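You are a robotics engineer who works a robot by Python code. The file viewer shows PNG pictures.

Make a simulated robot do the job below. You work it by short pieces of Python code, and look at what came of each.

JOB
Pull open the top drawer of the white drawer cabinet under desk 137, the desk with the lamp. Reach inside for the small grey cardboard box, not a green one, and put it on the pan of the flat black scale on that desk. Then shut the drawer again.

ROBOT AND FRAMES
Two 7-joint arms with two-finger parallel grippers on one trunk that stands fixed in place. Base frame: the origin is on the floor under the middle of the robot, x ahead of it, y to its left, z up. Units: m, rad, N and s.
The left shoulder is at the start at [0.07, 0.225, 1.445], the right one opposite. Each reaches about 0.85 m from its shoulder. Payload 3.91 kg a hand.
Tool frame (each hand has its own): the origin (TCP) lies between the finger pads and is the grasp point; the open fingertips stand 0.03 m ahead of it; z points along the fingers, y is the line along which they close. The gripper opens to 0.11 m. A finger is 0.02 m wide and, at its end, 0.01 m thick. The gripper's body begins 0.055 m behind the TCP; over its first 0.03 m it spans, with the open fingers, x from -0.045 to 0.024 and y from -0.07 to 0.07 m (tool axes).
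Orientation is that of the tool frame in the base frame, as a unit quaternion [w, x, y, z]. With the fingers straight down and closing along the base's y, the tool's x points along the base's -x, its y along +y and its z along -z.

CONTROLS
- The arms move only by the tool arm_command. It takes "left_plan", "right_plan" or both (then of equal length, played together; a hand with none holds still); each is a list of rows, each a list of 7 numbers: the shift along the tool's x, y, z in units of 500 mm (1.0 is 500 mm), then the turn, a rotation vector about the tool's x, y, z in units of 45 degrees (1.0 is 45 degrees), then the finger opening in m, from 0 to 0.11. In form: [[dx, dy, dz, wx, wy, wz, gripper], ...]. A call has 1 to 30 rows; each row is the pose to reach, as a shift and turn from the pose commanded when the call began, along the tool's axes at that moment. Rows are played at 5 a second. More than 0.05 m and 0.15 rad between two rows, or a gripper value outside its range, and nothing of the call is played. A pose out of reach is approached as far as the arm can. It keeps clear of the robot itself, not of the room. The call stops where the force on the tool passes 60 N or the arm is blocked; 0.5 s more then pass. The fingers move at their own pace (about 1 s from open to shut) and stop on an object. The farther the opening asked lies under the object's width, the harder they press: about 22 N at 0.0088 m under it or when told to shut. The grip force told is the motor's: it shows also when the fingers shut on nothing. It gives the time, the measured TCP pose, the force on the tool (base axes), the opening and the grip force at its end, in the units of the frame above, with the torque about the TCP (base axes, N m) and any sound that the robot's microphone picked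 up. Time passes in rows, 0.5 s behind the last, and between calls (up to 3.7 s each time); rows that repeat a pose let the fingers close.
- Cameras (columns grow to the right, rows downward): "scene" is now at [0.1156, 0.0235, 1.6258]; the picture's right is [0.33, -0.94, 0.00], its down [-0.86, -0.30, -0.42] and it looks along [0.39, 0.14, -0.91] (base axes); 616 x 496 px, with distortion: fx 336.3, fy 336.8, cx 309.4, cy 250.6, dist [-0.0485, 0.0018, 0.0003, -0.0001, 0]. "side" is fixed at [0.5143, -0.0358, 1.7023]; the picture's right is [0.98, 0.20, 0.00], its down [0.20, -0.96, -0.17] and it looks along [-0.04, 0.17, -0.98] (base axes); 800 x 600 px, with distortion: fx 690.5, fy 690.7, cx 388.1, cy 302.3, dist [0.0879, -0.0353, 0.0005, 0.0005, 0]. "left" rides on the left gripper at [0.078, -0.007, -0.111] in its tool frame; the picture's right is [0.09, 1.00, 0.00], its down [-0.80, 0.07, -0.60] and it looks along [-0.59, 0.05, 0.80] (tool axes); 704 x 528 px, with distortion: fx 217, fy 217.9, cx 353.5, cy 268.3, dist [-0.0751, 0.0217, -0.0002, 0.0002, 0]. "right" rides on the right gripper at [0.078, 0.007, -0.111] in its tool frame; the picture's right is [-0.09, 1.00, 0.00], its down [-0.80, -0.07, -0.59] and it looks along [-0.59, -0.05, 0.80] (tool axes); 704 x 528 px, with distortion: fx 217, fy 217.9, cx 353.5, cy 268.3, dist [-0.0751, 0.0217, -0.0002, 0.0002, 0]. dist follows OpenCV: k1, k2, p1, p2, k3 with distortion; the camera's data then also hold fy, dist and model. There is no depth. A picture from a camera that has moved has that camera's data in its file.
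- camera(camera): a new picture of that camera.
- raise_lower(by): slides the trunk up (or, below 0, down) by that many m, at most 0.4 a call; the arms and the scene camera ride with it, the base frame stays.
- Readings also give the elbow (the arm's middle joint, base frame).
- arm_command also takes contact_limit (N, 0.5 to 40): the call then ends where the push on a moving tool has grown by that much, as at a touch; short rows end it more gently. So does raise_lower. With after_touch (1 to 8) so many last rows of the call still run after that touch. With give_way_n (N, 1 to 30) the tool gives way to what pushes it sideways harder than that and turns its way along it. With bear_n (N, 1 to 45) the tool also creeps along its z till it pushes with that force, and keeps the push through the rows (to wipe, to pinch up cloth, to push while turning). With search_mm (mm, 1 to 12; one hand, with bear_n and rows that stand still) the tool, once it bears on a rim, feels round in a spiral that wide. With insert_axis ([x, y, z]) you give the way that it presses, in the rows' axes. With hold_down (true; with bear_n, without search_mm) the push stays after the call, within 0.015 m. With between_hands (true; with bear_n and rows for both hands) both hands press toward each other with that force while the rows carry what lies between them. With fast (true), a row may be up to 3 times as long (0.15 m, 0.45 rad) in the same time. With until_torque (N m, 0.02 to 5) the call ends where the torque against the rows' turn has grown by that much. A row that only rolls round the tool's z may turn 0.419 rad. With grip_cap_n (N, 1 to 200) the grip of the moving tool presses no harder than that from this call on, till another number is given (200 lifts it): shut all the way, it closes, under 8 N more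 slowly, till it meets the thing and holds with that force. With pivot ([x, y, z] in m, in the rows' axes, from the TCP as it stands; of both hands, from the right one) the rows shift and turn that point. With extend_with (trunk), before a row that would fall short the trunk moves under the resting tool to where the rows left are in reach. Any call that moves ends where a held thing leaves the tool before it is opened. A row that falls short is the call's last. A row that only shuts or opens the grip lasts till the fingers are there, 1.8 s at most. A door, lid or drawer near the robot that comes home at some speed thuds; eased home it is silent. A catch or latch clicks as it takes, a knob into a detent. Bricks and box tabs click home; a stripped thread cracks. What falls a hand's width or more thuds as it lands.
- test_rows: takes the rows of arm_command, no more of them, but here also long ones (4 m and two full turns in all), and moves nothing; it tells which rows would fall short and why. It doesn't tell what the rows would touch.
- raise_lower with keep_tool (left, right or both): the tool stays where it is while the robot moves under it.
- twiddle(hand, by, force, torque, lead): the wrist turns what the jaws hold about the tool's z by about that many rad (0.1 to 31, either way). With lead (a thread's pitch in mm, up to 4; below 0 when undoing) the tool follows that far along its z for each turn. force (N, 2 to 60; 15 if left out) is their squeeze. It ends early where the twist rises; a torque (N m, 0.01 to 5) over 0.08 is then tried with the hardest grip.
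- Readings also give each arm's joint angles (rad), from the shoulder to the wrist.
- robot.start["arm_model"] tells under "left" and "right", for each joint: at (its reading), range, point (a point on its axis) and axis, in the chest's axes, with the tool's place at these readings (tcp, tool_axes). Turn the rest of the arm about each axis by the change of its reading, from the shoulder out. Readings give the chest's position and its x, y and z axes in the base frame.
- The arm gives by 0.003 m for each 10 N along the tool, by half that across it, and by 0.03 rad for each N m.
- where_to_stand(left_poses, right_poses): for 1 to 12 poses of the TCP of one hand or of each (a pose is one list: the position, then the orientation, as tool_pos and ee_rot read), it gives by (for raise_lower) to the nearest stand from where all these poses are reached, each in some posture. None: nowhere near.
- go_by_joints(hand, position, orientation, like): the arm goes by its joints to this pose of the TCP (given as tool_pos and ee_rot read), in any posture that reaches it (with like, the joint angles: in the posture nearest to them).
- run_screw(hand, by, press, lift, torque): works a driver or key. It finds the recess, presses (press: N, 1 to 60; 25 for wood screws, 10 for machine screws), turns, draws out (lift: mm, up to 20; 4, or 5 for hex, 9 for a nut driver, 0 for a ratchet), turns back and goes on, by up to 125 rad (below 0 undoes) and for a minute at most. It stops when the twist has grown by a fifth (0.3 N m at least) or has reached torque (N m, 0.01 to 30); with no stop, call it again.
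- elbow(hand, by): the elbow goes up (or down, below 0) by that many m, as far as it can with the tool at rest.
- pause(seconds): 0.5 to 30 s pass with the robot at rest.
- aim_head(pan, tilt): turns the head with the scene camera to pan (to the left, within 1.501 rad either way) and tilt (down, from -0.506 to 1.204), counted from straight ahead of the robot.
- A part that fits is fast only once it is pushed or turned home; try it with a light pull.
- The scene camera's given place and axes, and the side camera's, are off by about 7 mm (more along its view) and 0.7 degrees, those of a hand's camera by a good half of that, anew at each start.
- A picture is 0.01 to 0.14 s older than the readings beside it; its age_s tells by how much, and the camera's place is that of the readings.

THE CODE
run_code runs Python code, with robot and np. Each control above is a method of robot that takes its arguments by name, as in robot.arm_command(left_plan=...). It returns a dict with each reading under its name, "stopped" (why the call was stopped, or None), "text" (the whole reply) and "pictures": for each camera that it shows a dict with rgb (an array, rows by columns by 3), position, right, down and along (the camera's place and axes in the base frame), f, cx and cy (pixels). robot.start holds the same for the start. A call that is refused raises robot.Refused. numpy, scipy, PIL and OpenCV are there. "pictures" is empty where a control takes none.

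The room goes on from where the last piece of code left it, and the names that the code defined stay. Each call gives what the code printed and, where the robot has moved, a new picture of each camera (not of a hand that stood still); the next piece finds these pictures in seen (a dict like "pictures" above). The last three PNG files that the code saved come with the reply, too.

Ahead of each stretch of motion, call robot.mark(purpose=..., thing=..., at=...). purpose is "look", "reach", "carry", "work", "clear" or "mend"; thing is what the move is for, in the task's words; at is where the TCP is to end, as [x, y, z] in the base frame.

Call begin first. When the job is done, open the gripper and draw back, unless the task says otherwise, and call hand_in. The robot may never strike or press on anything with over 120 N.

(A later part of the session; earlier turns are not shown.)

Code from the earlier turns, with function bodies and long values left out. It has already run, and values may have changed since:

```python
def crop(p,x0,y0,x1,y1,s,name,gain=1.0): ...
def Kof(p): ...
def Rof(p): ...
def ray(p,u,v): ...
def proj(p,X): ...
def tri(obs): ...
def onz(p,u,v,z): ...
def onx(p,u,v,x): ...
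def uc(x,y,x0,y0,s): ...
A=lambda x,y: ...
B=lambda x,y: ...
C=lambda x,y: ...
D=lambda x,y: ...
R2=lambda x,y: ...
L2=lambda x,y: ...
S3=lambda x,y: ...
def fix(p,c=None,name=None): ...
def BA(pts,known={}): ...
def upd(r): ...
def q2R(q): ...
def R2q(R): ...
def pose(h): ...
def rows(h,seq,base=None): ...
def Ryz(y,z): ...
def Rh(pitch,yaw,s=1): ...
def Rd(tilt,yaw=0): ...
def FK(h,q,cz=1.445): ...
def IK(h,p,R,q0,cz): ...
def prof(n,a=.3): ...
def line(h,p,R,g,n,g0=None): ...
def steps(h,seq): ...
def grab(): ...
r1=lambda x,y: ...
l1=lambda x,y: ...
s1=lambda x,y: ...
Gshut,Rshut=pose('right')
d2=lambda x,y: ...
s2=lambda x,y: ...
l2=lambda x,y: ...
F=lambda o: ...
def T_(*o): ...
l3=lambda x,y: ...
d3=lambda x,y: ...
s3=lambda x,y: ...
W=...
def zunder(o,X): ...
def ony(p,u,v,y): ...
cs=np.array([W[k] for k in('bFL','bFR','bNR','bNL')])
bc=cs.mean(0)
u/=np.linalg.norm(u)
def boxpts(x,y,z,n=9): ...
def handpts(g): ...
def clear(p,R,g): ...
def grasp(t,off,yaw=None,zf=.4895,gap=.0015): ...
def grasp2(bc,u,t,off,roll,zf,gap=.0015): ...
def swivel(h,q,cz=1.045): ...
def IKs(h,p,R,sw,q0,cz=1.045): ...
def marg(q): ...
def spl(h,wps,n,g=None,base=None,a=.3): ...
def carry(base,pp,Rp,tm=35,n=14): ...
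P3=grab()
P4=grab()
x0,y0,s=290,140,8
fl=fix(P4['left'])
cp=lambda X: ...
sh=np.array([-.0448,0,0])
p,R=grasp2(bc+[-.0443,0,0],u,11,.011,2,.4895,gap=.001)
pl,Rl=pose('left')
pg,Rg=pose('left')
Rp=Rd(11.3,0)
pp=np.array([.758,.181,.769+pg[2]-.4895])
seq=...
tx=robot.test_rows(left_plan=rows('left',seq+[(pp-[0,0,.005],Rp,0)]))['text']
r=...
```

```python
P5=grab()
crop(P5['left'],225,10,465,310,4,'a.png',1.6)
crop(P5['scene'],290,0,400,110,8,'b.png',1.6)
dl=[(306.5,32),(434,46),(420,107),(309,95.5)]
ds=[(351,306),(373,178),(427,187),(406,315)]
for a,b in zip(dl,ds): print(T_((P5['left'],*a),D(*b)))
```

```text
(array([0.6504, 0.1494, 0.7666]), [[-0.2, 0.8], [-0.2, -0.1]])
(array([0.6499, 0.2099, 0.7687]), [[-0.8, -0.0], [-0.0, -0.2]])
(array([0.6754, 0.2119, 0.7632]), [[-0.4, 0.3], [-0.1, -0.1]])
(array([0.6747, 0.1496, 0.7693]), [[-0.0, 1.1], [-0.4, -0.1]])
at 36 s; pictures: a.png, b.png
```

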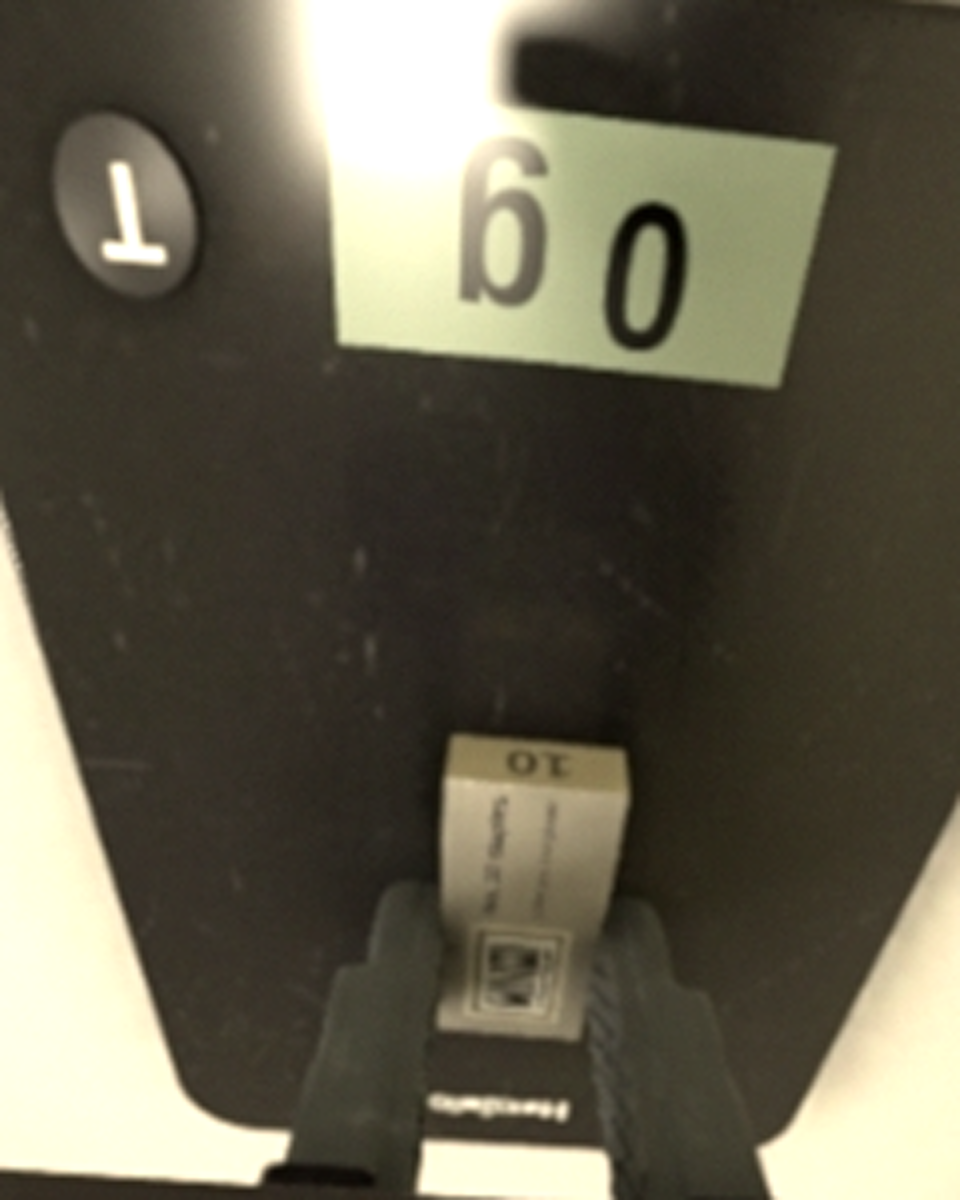

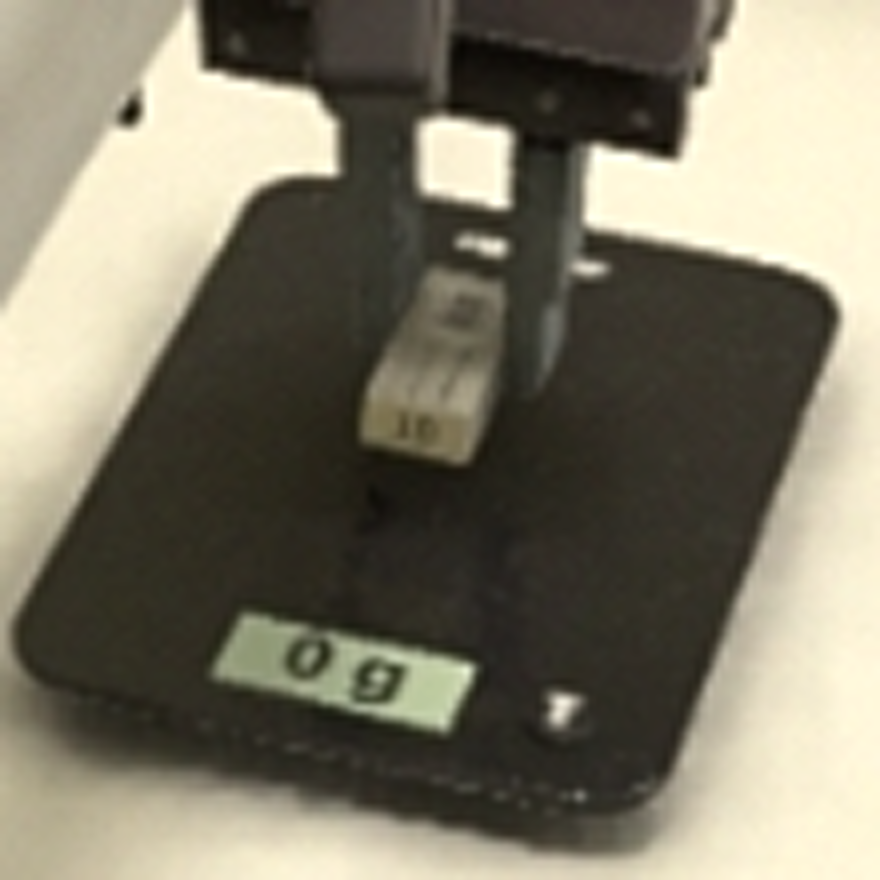

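```python
pl,Rl=pose('left')
dz=[.004,.008,.011,.013,.0145,.016,.017,.018,.019,.020,.021,.022,.023]
seq=[(pl+[.003*min(1,d/.011),0,-d],Rl,0.) for d in dz]
r=upd(robot.arm_command(left_plan=rows('left',seq),contact_limit=2.5));print(r['stopped'],r['text'])
```

```text
stopped in row 11 (left hand): the force on the tool changed by as much as was asked; the commanded pose now lies on the row's line, as far along as the tool got time_s: 38.8
left_tool_pos: [0.7575, 0.1807, 0.8005]
left_ee_rot: [0.097, 0.003, 0.995, -0.002]
left_ft_force: [-0.3, 0.5, 1.5]
left_torque: [-0.01, -0.02, -0.02]
left_finger_gap: 0.0262
left_gripper_force: 10.9
left_joint angles: [1.276, -0.021, -0.045, 0.389, -0.337, -1.459, 0.37]
left_elbow: [0.3605, 0.2164, 0.9784]
right_tool_pos: [0.243, 0.1695, 0.5257]
right_ee_rot: [-0.466, 0.677, -0.532, 0.203]
right_ft_force: [1.0, -0.1, 0.2]
right_torque: [-0.05, 0.14, 0.0]
right_finger_gap: 0.0119
right_gripper_force: 21.8
right_joint angles: [0.302, -0.052, -2.14, 1.201, 1.222, -0.721, -0.679]
right_elbow: [0.1508, -0.1949, 0.7569]
left joints allow a turn about the tool's z of: [3.491, -3.316]
trunk travel left (down, up): [-0.54, 0.4]
chest position: [0.0043, 0.0012, 1.045]
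chest axes: [[1.0, -0.0001, -0.0038], [0.0001, 1.0, -0.0009], [0.0038, 0.0009, 1.0]]
head pan, tilt: [0.342, 1.138]
stopped in row 11 (left hand): the force on the tool changed by as much as was asked; the commanded pose now lies on the row's line, as far along as the tool got
at 39 s; pictures: scene, left, side
```

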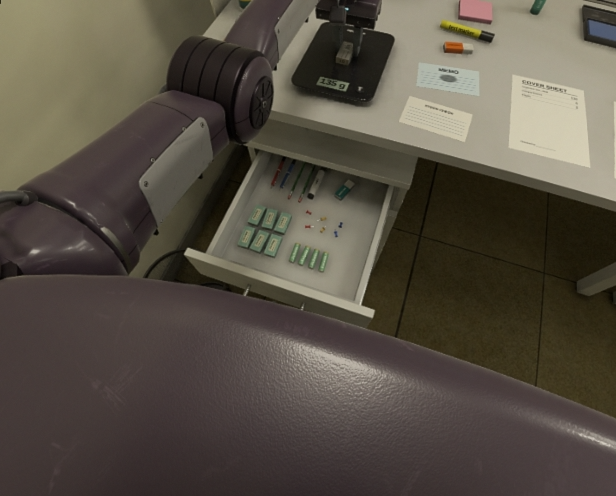

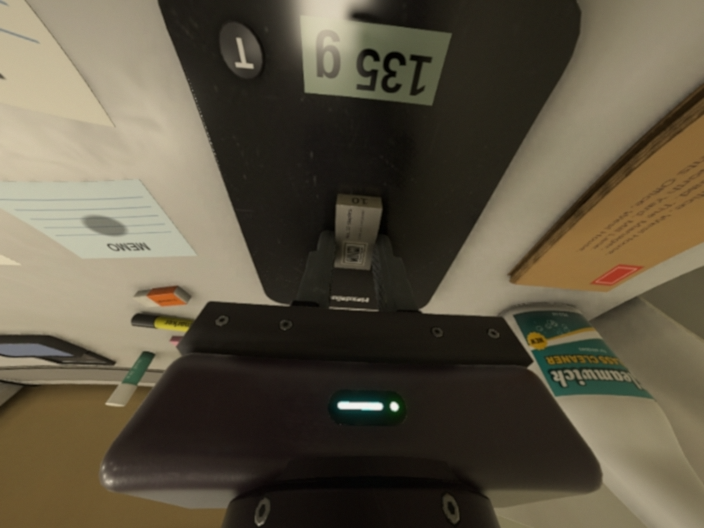

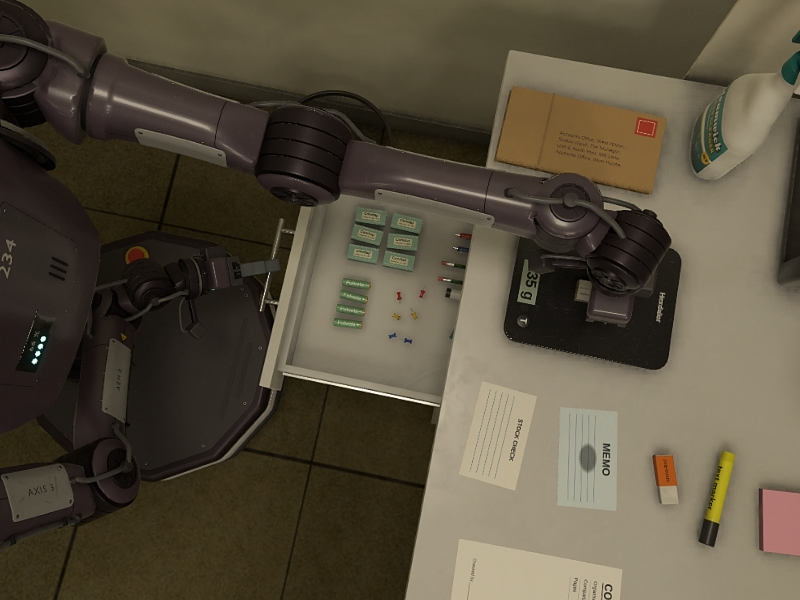

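```python
pl,Rl=pose('left');E=np.array([.60,.24,.89])
seq=spl('left',[(pl+[-.01,0,.035],Rl),(E,Rd(33,0))],11,.06)
tx=robot.test_rows(left_plan=rows('left',seq))['text'];print(steps('left',seq),tx)
if tx.startswith('every'):
    robot.mark(purpose='clear',thing='small grey cardboard box',at=E.tolist())
    r=upd(robot.arm_command(left_plan=[[0,0,0,0,0,0,.06]]+rows('left',seq)));print(r['text'])
```

```text
(np.float64(0.029), 0.078) left hand would fall short: row 7, 8, 9, 10, 11 (row 7: the arm would meet the robot's body; short by 0.017 m and 0.035 rad; another posture of the arm reaches the last pose; with extend_with the robot looks for a place from which the rows are in reach)
at 39 s; pictures: scene, side
```

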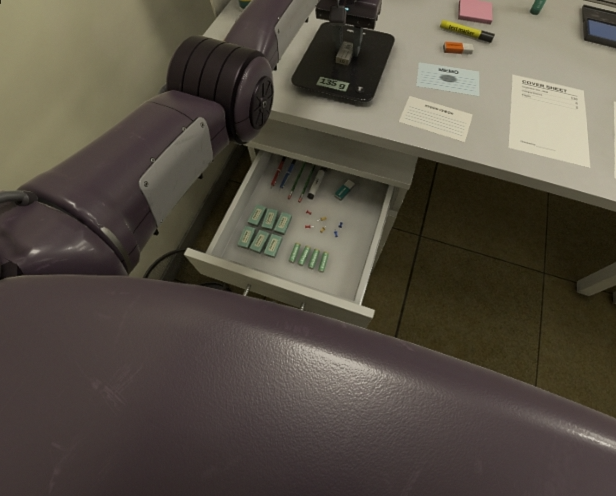

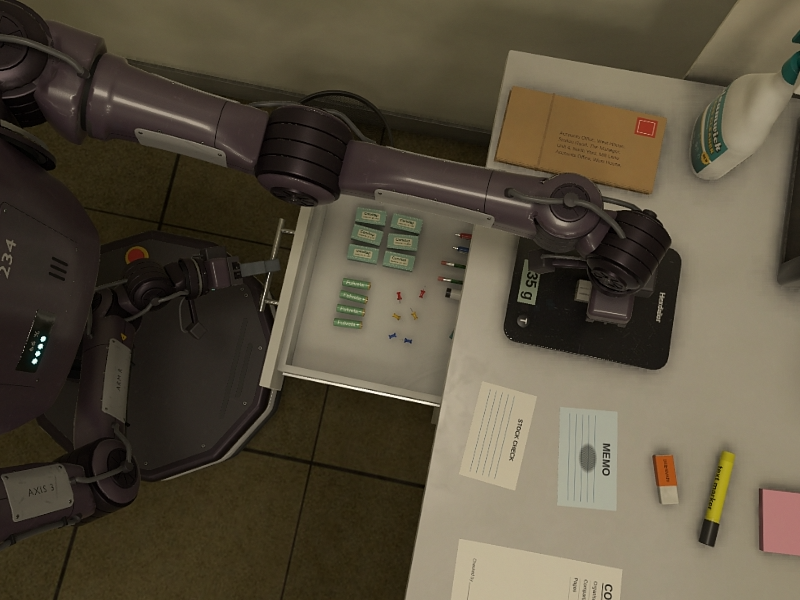

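```python
for E,tt in [([.60,.20,.87],42),([.60,.175,.865],42),([.60,.16,.856],35)]:
    E=np.array(E)
    seq=spl('left',[(pl+[-.01,0,.033],Rl),(E,Rd(tt,0))],11,.06)
    tx=robot.test_rows(left_plan=rows('left',seq))['text'];print(E,steps('left',seq),tx)
    if tx.startswith('every'):
        robot.mark(purpose='clear',thing='small grey cardboard box',at=E.tolist())
        r=upd(robot.arm_command(left_plan=[[0,0,0,0,0,0,.06]]+rows('left',seq)));print(r['text']);break
```

```text
[0.6  0.2  0.87] (np.float64(0.026), 0.109) every row is in reach
time_s: 42.6
left_tool_pos: [0.6019, 0.1996, 0.87]
left_ee_rot: [0.359, -0.002, 0.933, 0.001]
left_ft_force: [-0.4, 0.8, 0.2]
left_torque: [0.03, -0.01, 0.0]
left_finger_gap: 0.0603
left_gripper_force: 0.0
left_joint angles: [0.454, -0.093, 0.141, 1.911, -0.853, -1.641, 0.693]
left_elbow: [0.2177, 0.2013, 0.7853]
right_tool_pos: [0.243, 0.1695, 0.5257]
right_ee_rot: [-0.466, 0.678, -0.532, 0.201]
right_ft_force: [1.9, 0.2, 0.3]
right_torque: [-0.03, 0.08, 0.0]
right_finger_gap: 0.0119
right_gripper_force: 21.8
right_joint angles: [0.304, -0.051, -2.136, 1.206, 1.216, -0.724, -0.677]
right_elbow: [0.1508, -0.1949, 0.7569]
left joints allow a turn about the tool's z of: [0.349, -3.84]
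trunk travel left (down, up): [-0.54, 0.4]
chest position: [0.004, 0.0012, 1.0454]
chest axes: [[1.0, 0.0, -0.003], [0.0, 1.0, -0.0009], [0.003, 0.0009, 1.0]]
head pan, tilt: [0.342, 1.138]
at 43 s; pictures: scene, left, side
```

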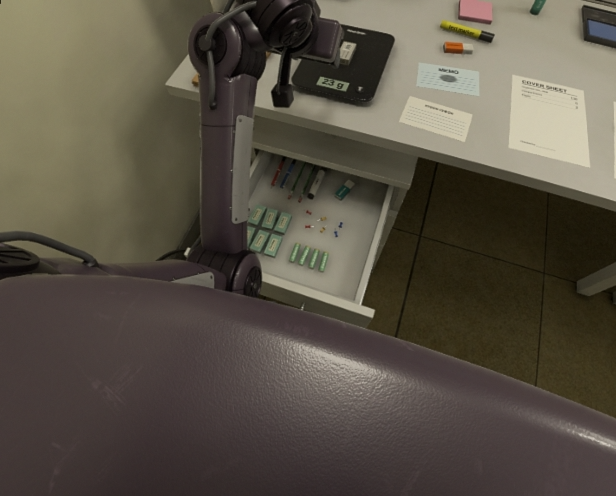

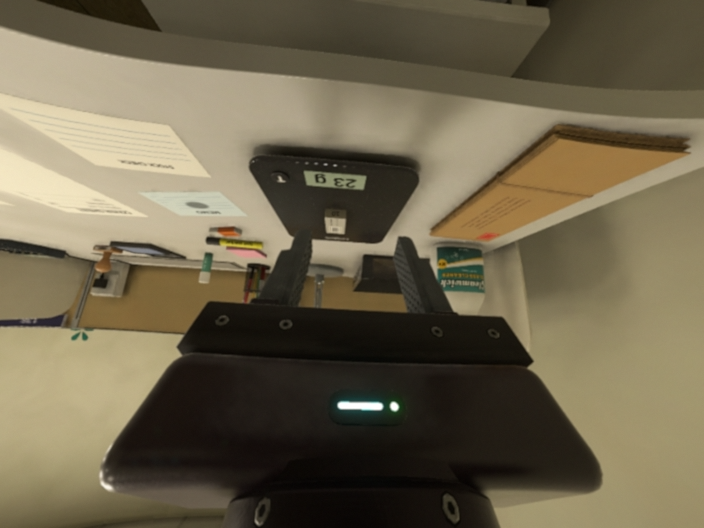

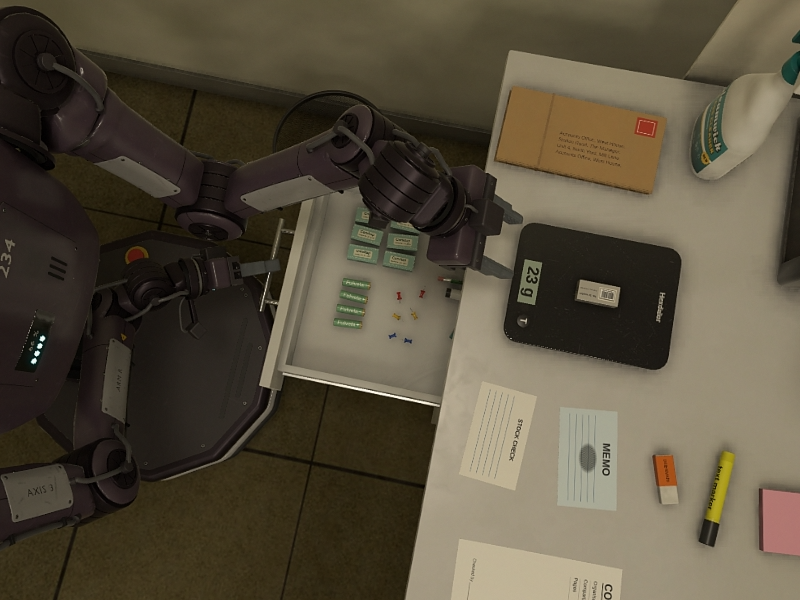

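```python
pr,Rr=pose('right');T=Gshut+[.0015,0,0]
seq=line('right',T-[.006,0,0],Rr,0.,23)+[(T-[d,0,0],Rr,0.) for d in (.004,.002,.001,0)]
tx=robot.test_rows(right_plan=rows('right',seq))['text'];print(steps('right',seq),tx)
if tx.startswith('every'):
    robot.mark(purpose='work',thing='top drawer',at=Gshut.tolist())
    r=upd(robot.arm_command(right_plan=rows('right',seq)));print(Gshut,r['text'])
```

```text
(np.float64(0.018), 0.0) every row is in reach
[0.5575 0.1709 0.5262] time_s: 48.1
left_tool_pos: [0.6024, 0.1988, 0.8694]
left_ee_rot: [0.359, -0.002, 0.933, 0.001]
left_ft_force: [-0.1, 0.9, 0.1]
left_torque: [0.01, 0.01, 0.0]
left_finger_gap: 0.0603
left_gripper_force: 0.0
left_joint angles: [0.452, -0.094, 0.141, 1.915, -0.853, -1.642, 0.691]
left_elbow: [0.2154, 0.2, 0.7829]
right_tool_pos: [0.5574, 0.1692, 0.5277]
right_ee_rot: [-0.466, 0.678, -0.532, 0.201]
right_ft_force: [-4.5, -4.2, 0.4]
right_torque: [0.02, 0.02, -0.02]
right_finger_gap: 0.0119
right_gripper_force: 21.9
right_joint angles: [0.651, -0.136, -1.635, 0.714, 0.374, -0.387, -0.237]
right_elbow: [0.2495, -0.1631, 0.8101]
right joints allow a turn about the tool's z of: [0.524, -2.269]
trunk travel left (down, up): [-0.54, 0.4]
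chest position: [0.0033, 0.0003, 1.0454]
chest axes: [[1.0, -0.0001, -0.0037], [0.0001, 1.0, -0.0006], [0.0037, 0.0006, 1.0]]
head pan, tilt: [0.342, 1.138]
heard: click
at 48 s; pictures: scene, right, side
```

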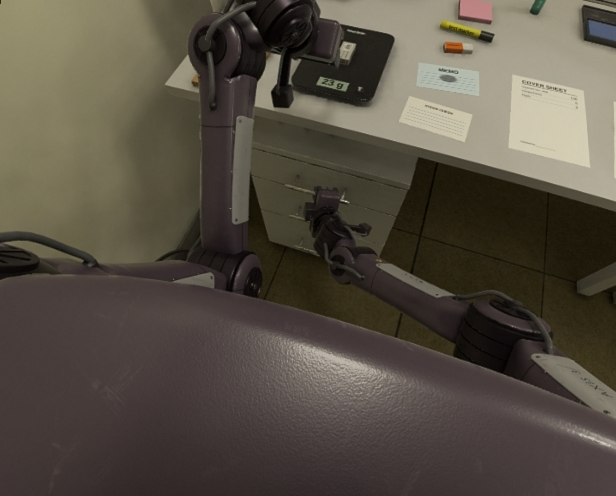

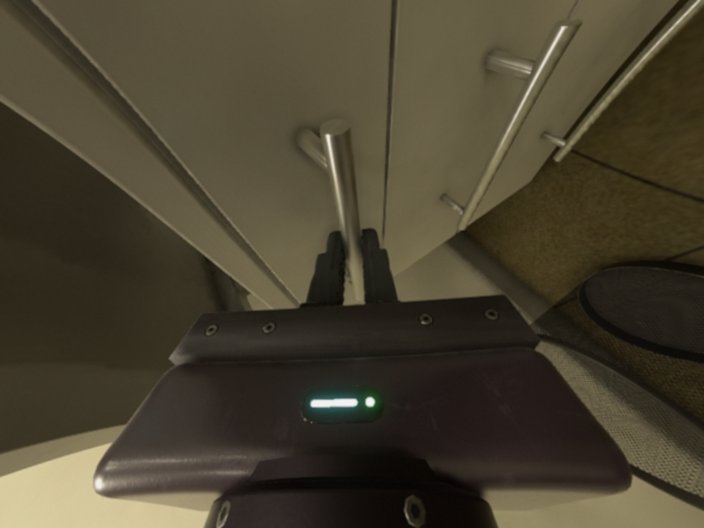

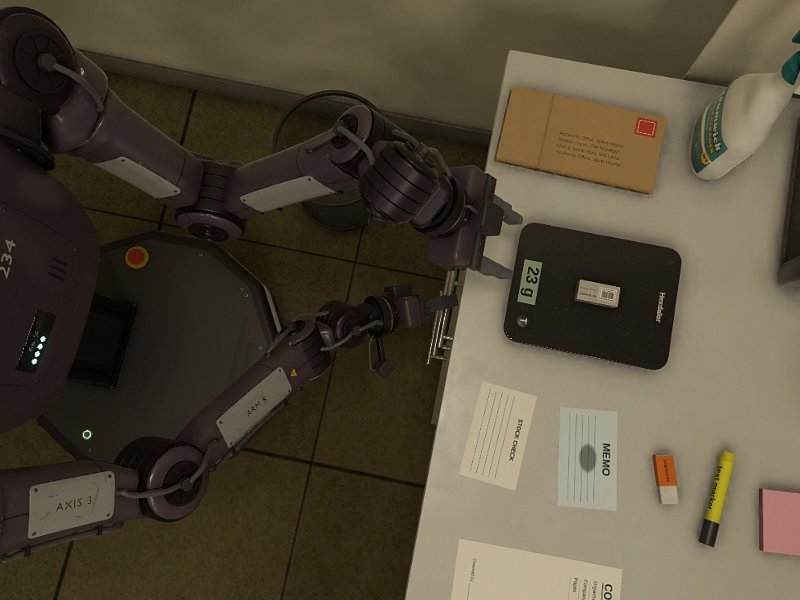

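```python
pr,Rr=pose('right');E=pr-.13*Rr.as_matrix()[:,2]
seq=line('right',E,Rr,.036,8)
seq=[(a,b,.036 if np.linalg.norm(a-pr)<.04 else .08) for a,b,g in seq]
tx=robot.test_rows(right_plan=rows('right',seq))['text'];print(tx)
if tx.startswith('every'):
    robot.mark(purpose='clear',thing='handle of the top drawer',at=E.tolist())
    r=upd(robot.arm_command(right_plan=[[0,0,0,0,0,0,.036]]+rows('right',seq)));print(r['text'])
    pc=robot.camera(camera='scene')['pictures']['scene'];ps=robot.camera(camera='side')['pictures']['side']
    crop(pc,230,0,430,270,4,'a.png',1.4);crop(ps,400,200,720,400,3,'b.png',1.5)
```

```text
every row is in reach
time_s: 52.3
left_tool_pos: [0.6028, 0.1988, 0.8697]
left_ee_rot: [0.359, -0.002, 0.933, 0.001]
left_ft_force: [0.4, -0.5, 0.0]
left_torque: [-0.01, -0.01, -0.02]
left_finger_gap: 0.0603
left_gripper_force: 0.1
left_joint angles: [0.454, -0.093, 0.141, 1.913, -0.853, -1.641, 0.693]
left_elbow: [0.2194, 0.2006, 0.7838]
right_tool_pos: [0.4594, 0.1167, 0.5903]
right_ee_rot: [-0.467, 0.678, -0.531, 0.202]
right_ft_force: [-0.4, 0.5, -0.3]
right_torque: [-0.01, -0.01, -0.02]
right_finger_gap: 0.08
right_gripper_force: 0.0
right_joint angles: [0.634, 0.258, -1.749, 1.471, 0.623, -0.709, -0.454]
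right_elbow: [0.2427, -0.2835, 0.807]
right joints allow a turn about the tool's z of: [3.142, -4.014]
trunk travel left (down, up): [-0.541, 0.399]
chest position: [0.0033, 0.0002, 1.0457]
chest axes: [[1.0, 0.0, -0.0036], [0.0, 1.0, -0.0005], [0.0036, 0.0005, 1.0]]
head pan, tilt: [0.342, 1.138]
at 52 s; pictures: scene, right, side, a.png, b.png
```

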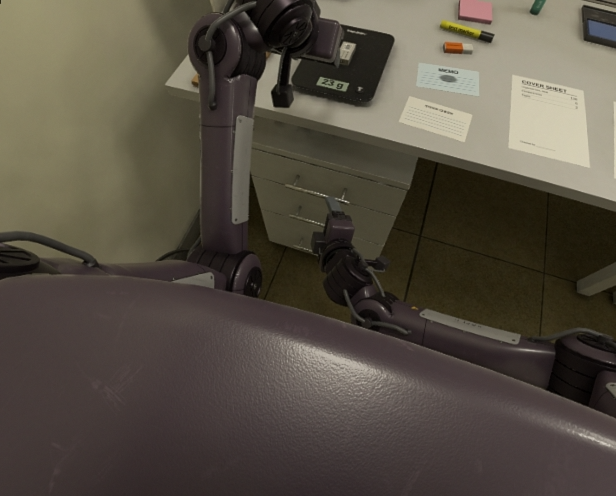

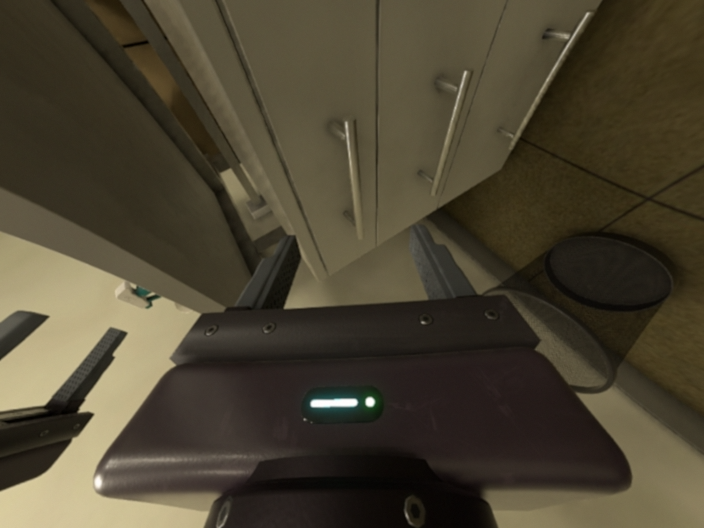

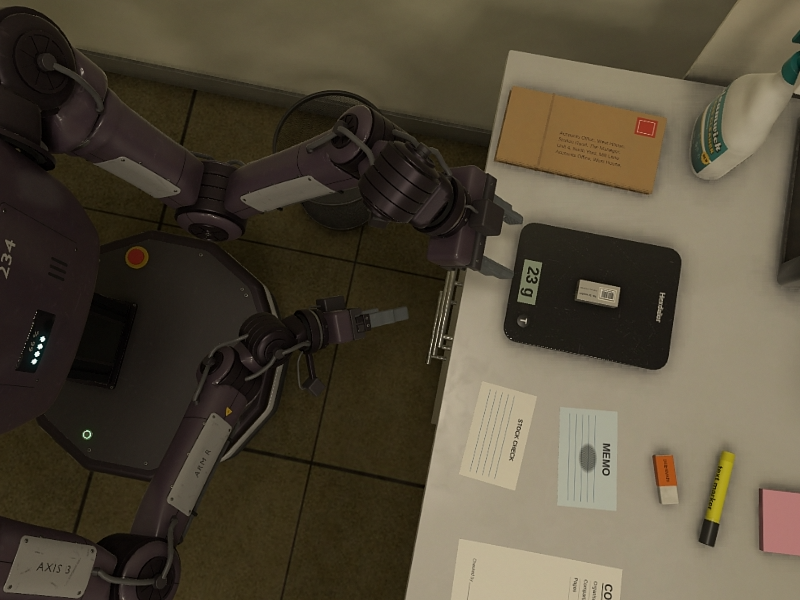

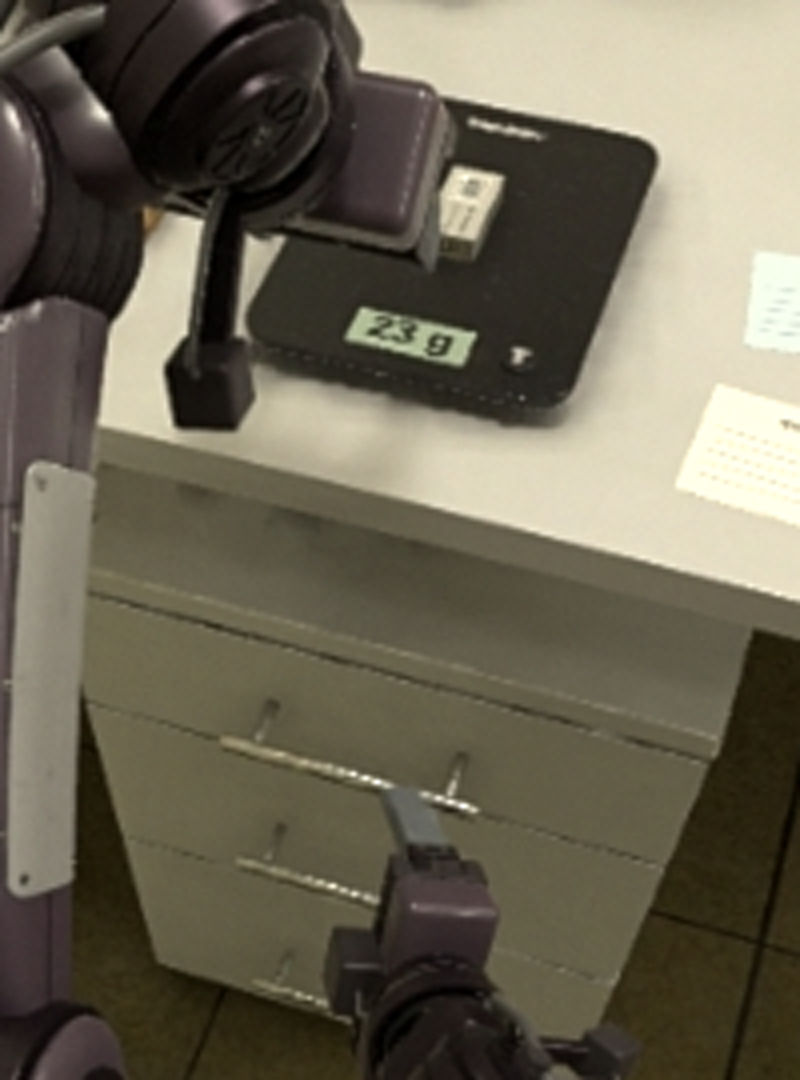

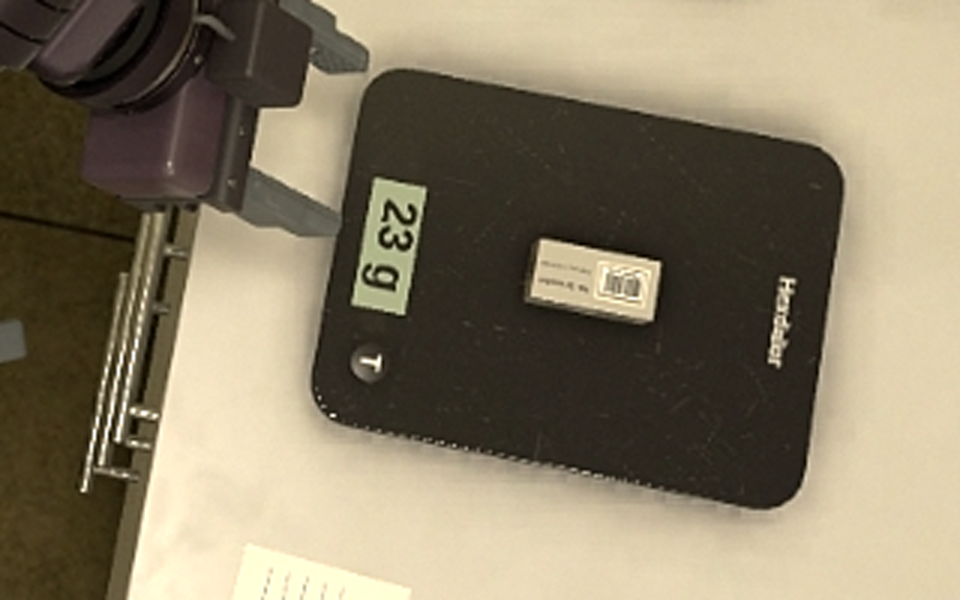

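Request:
hand_in()

```text
Handed in.
```

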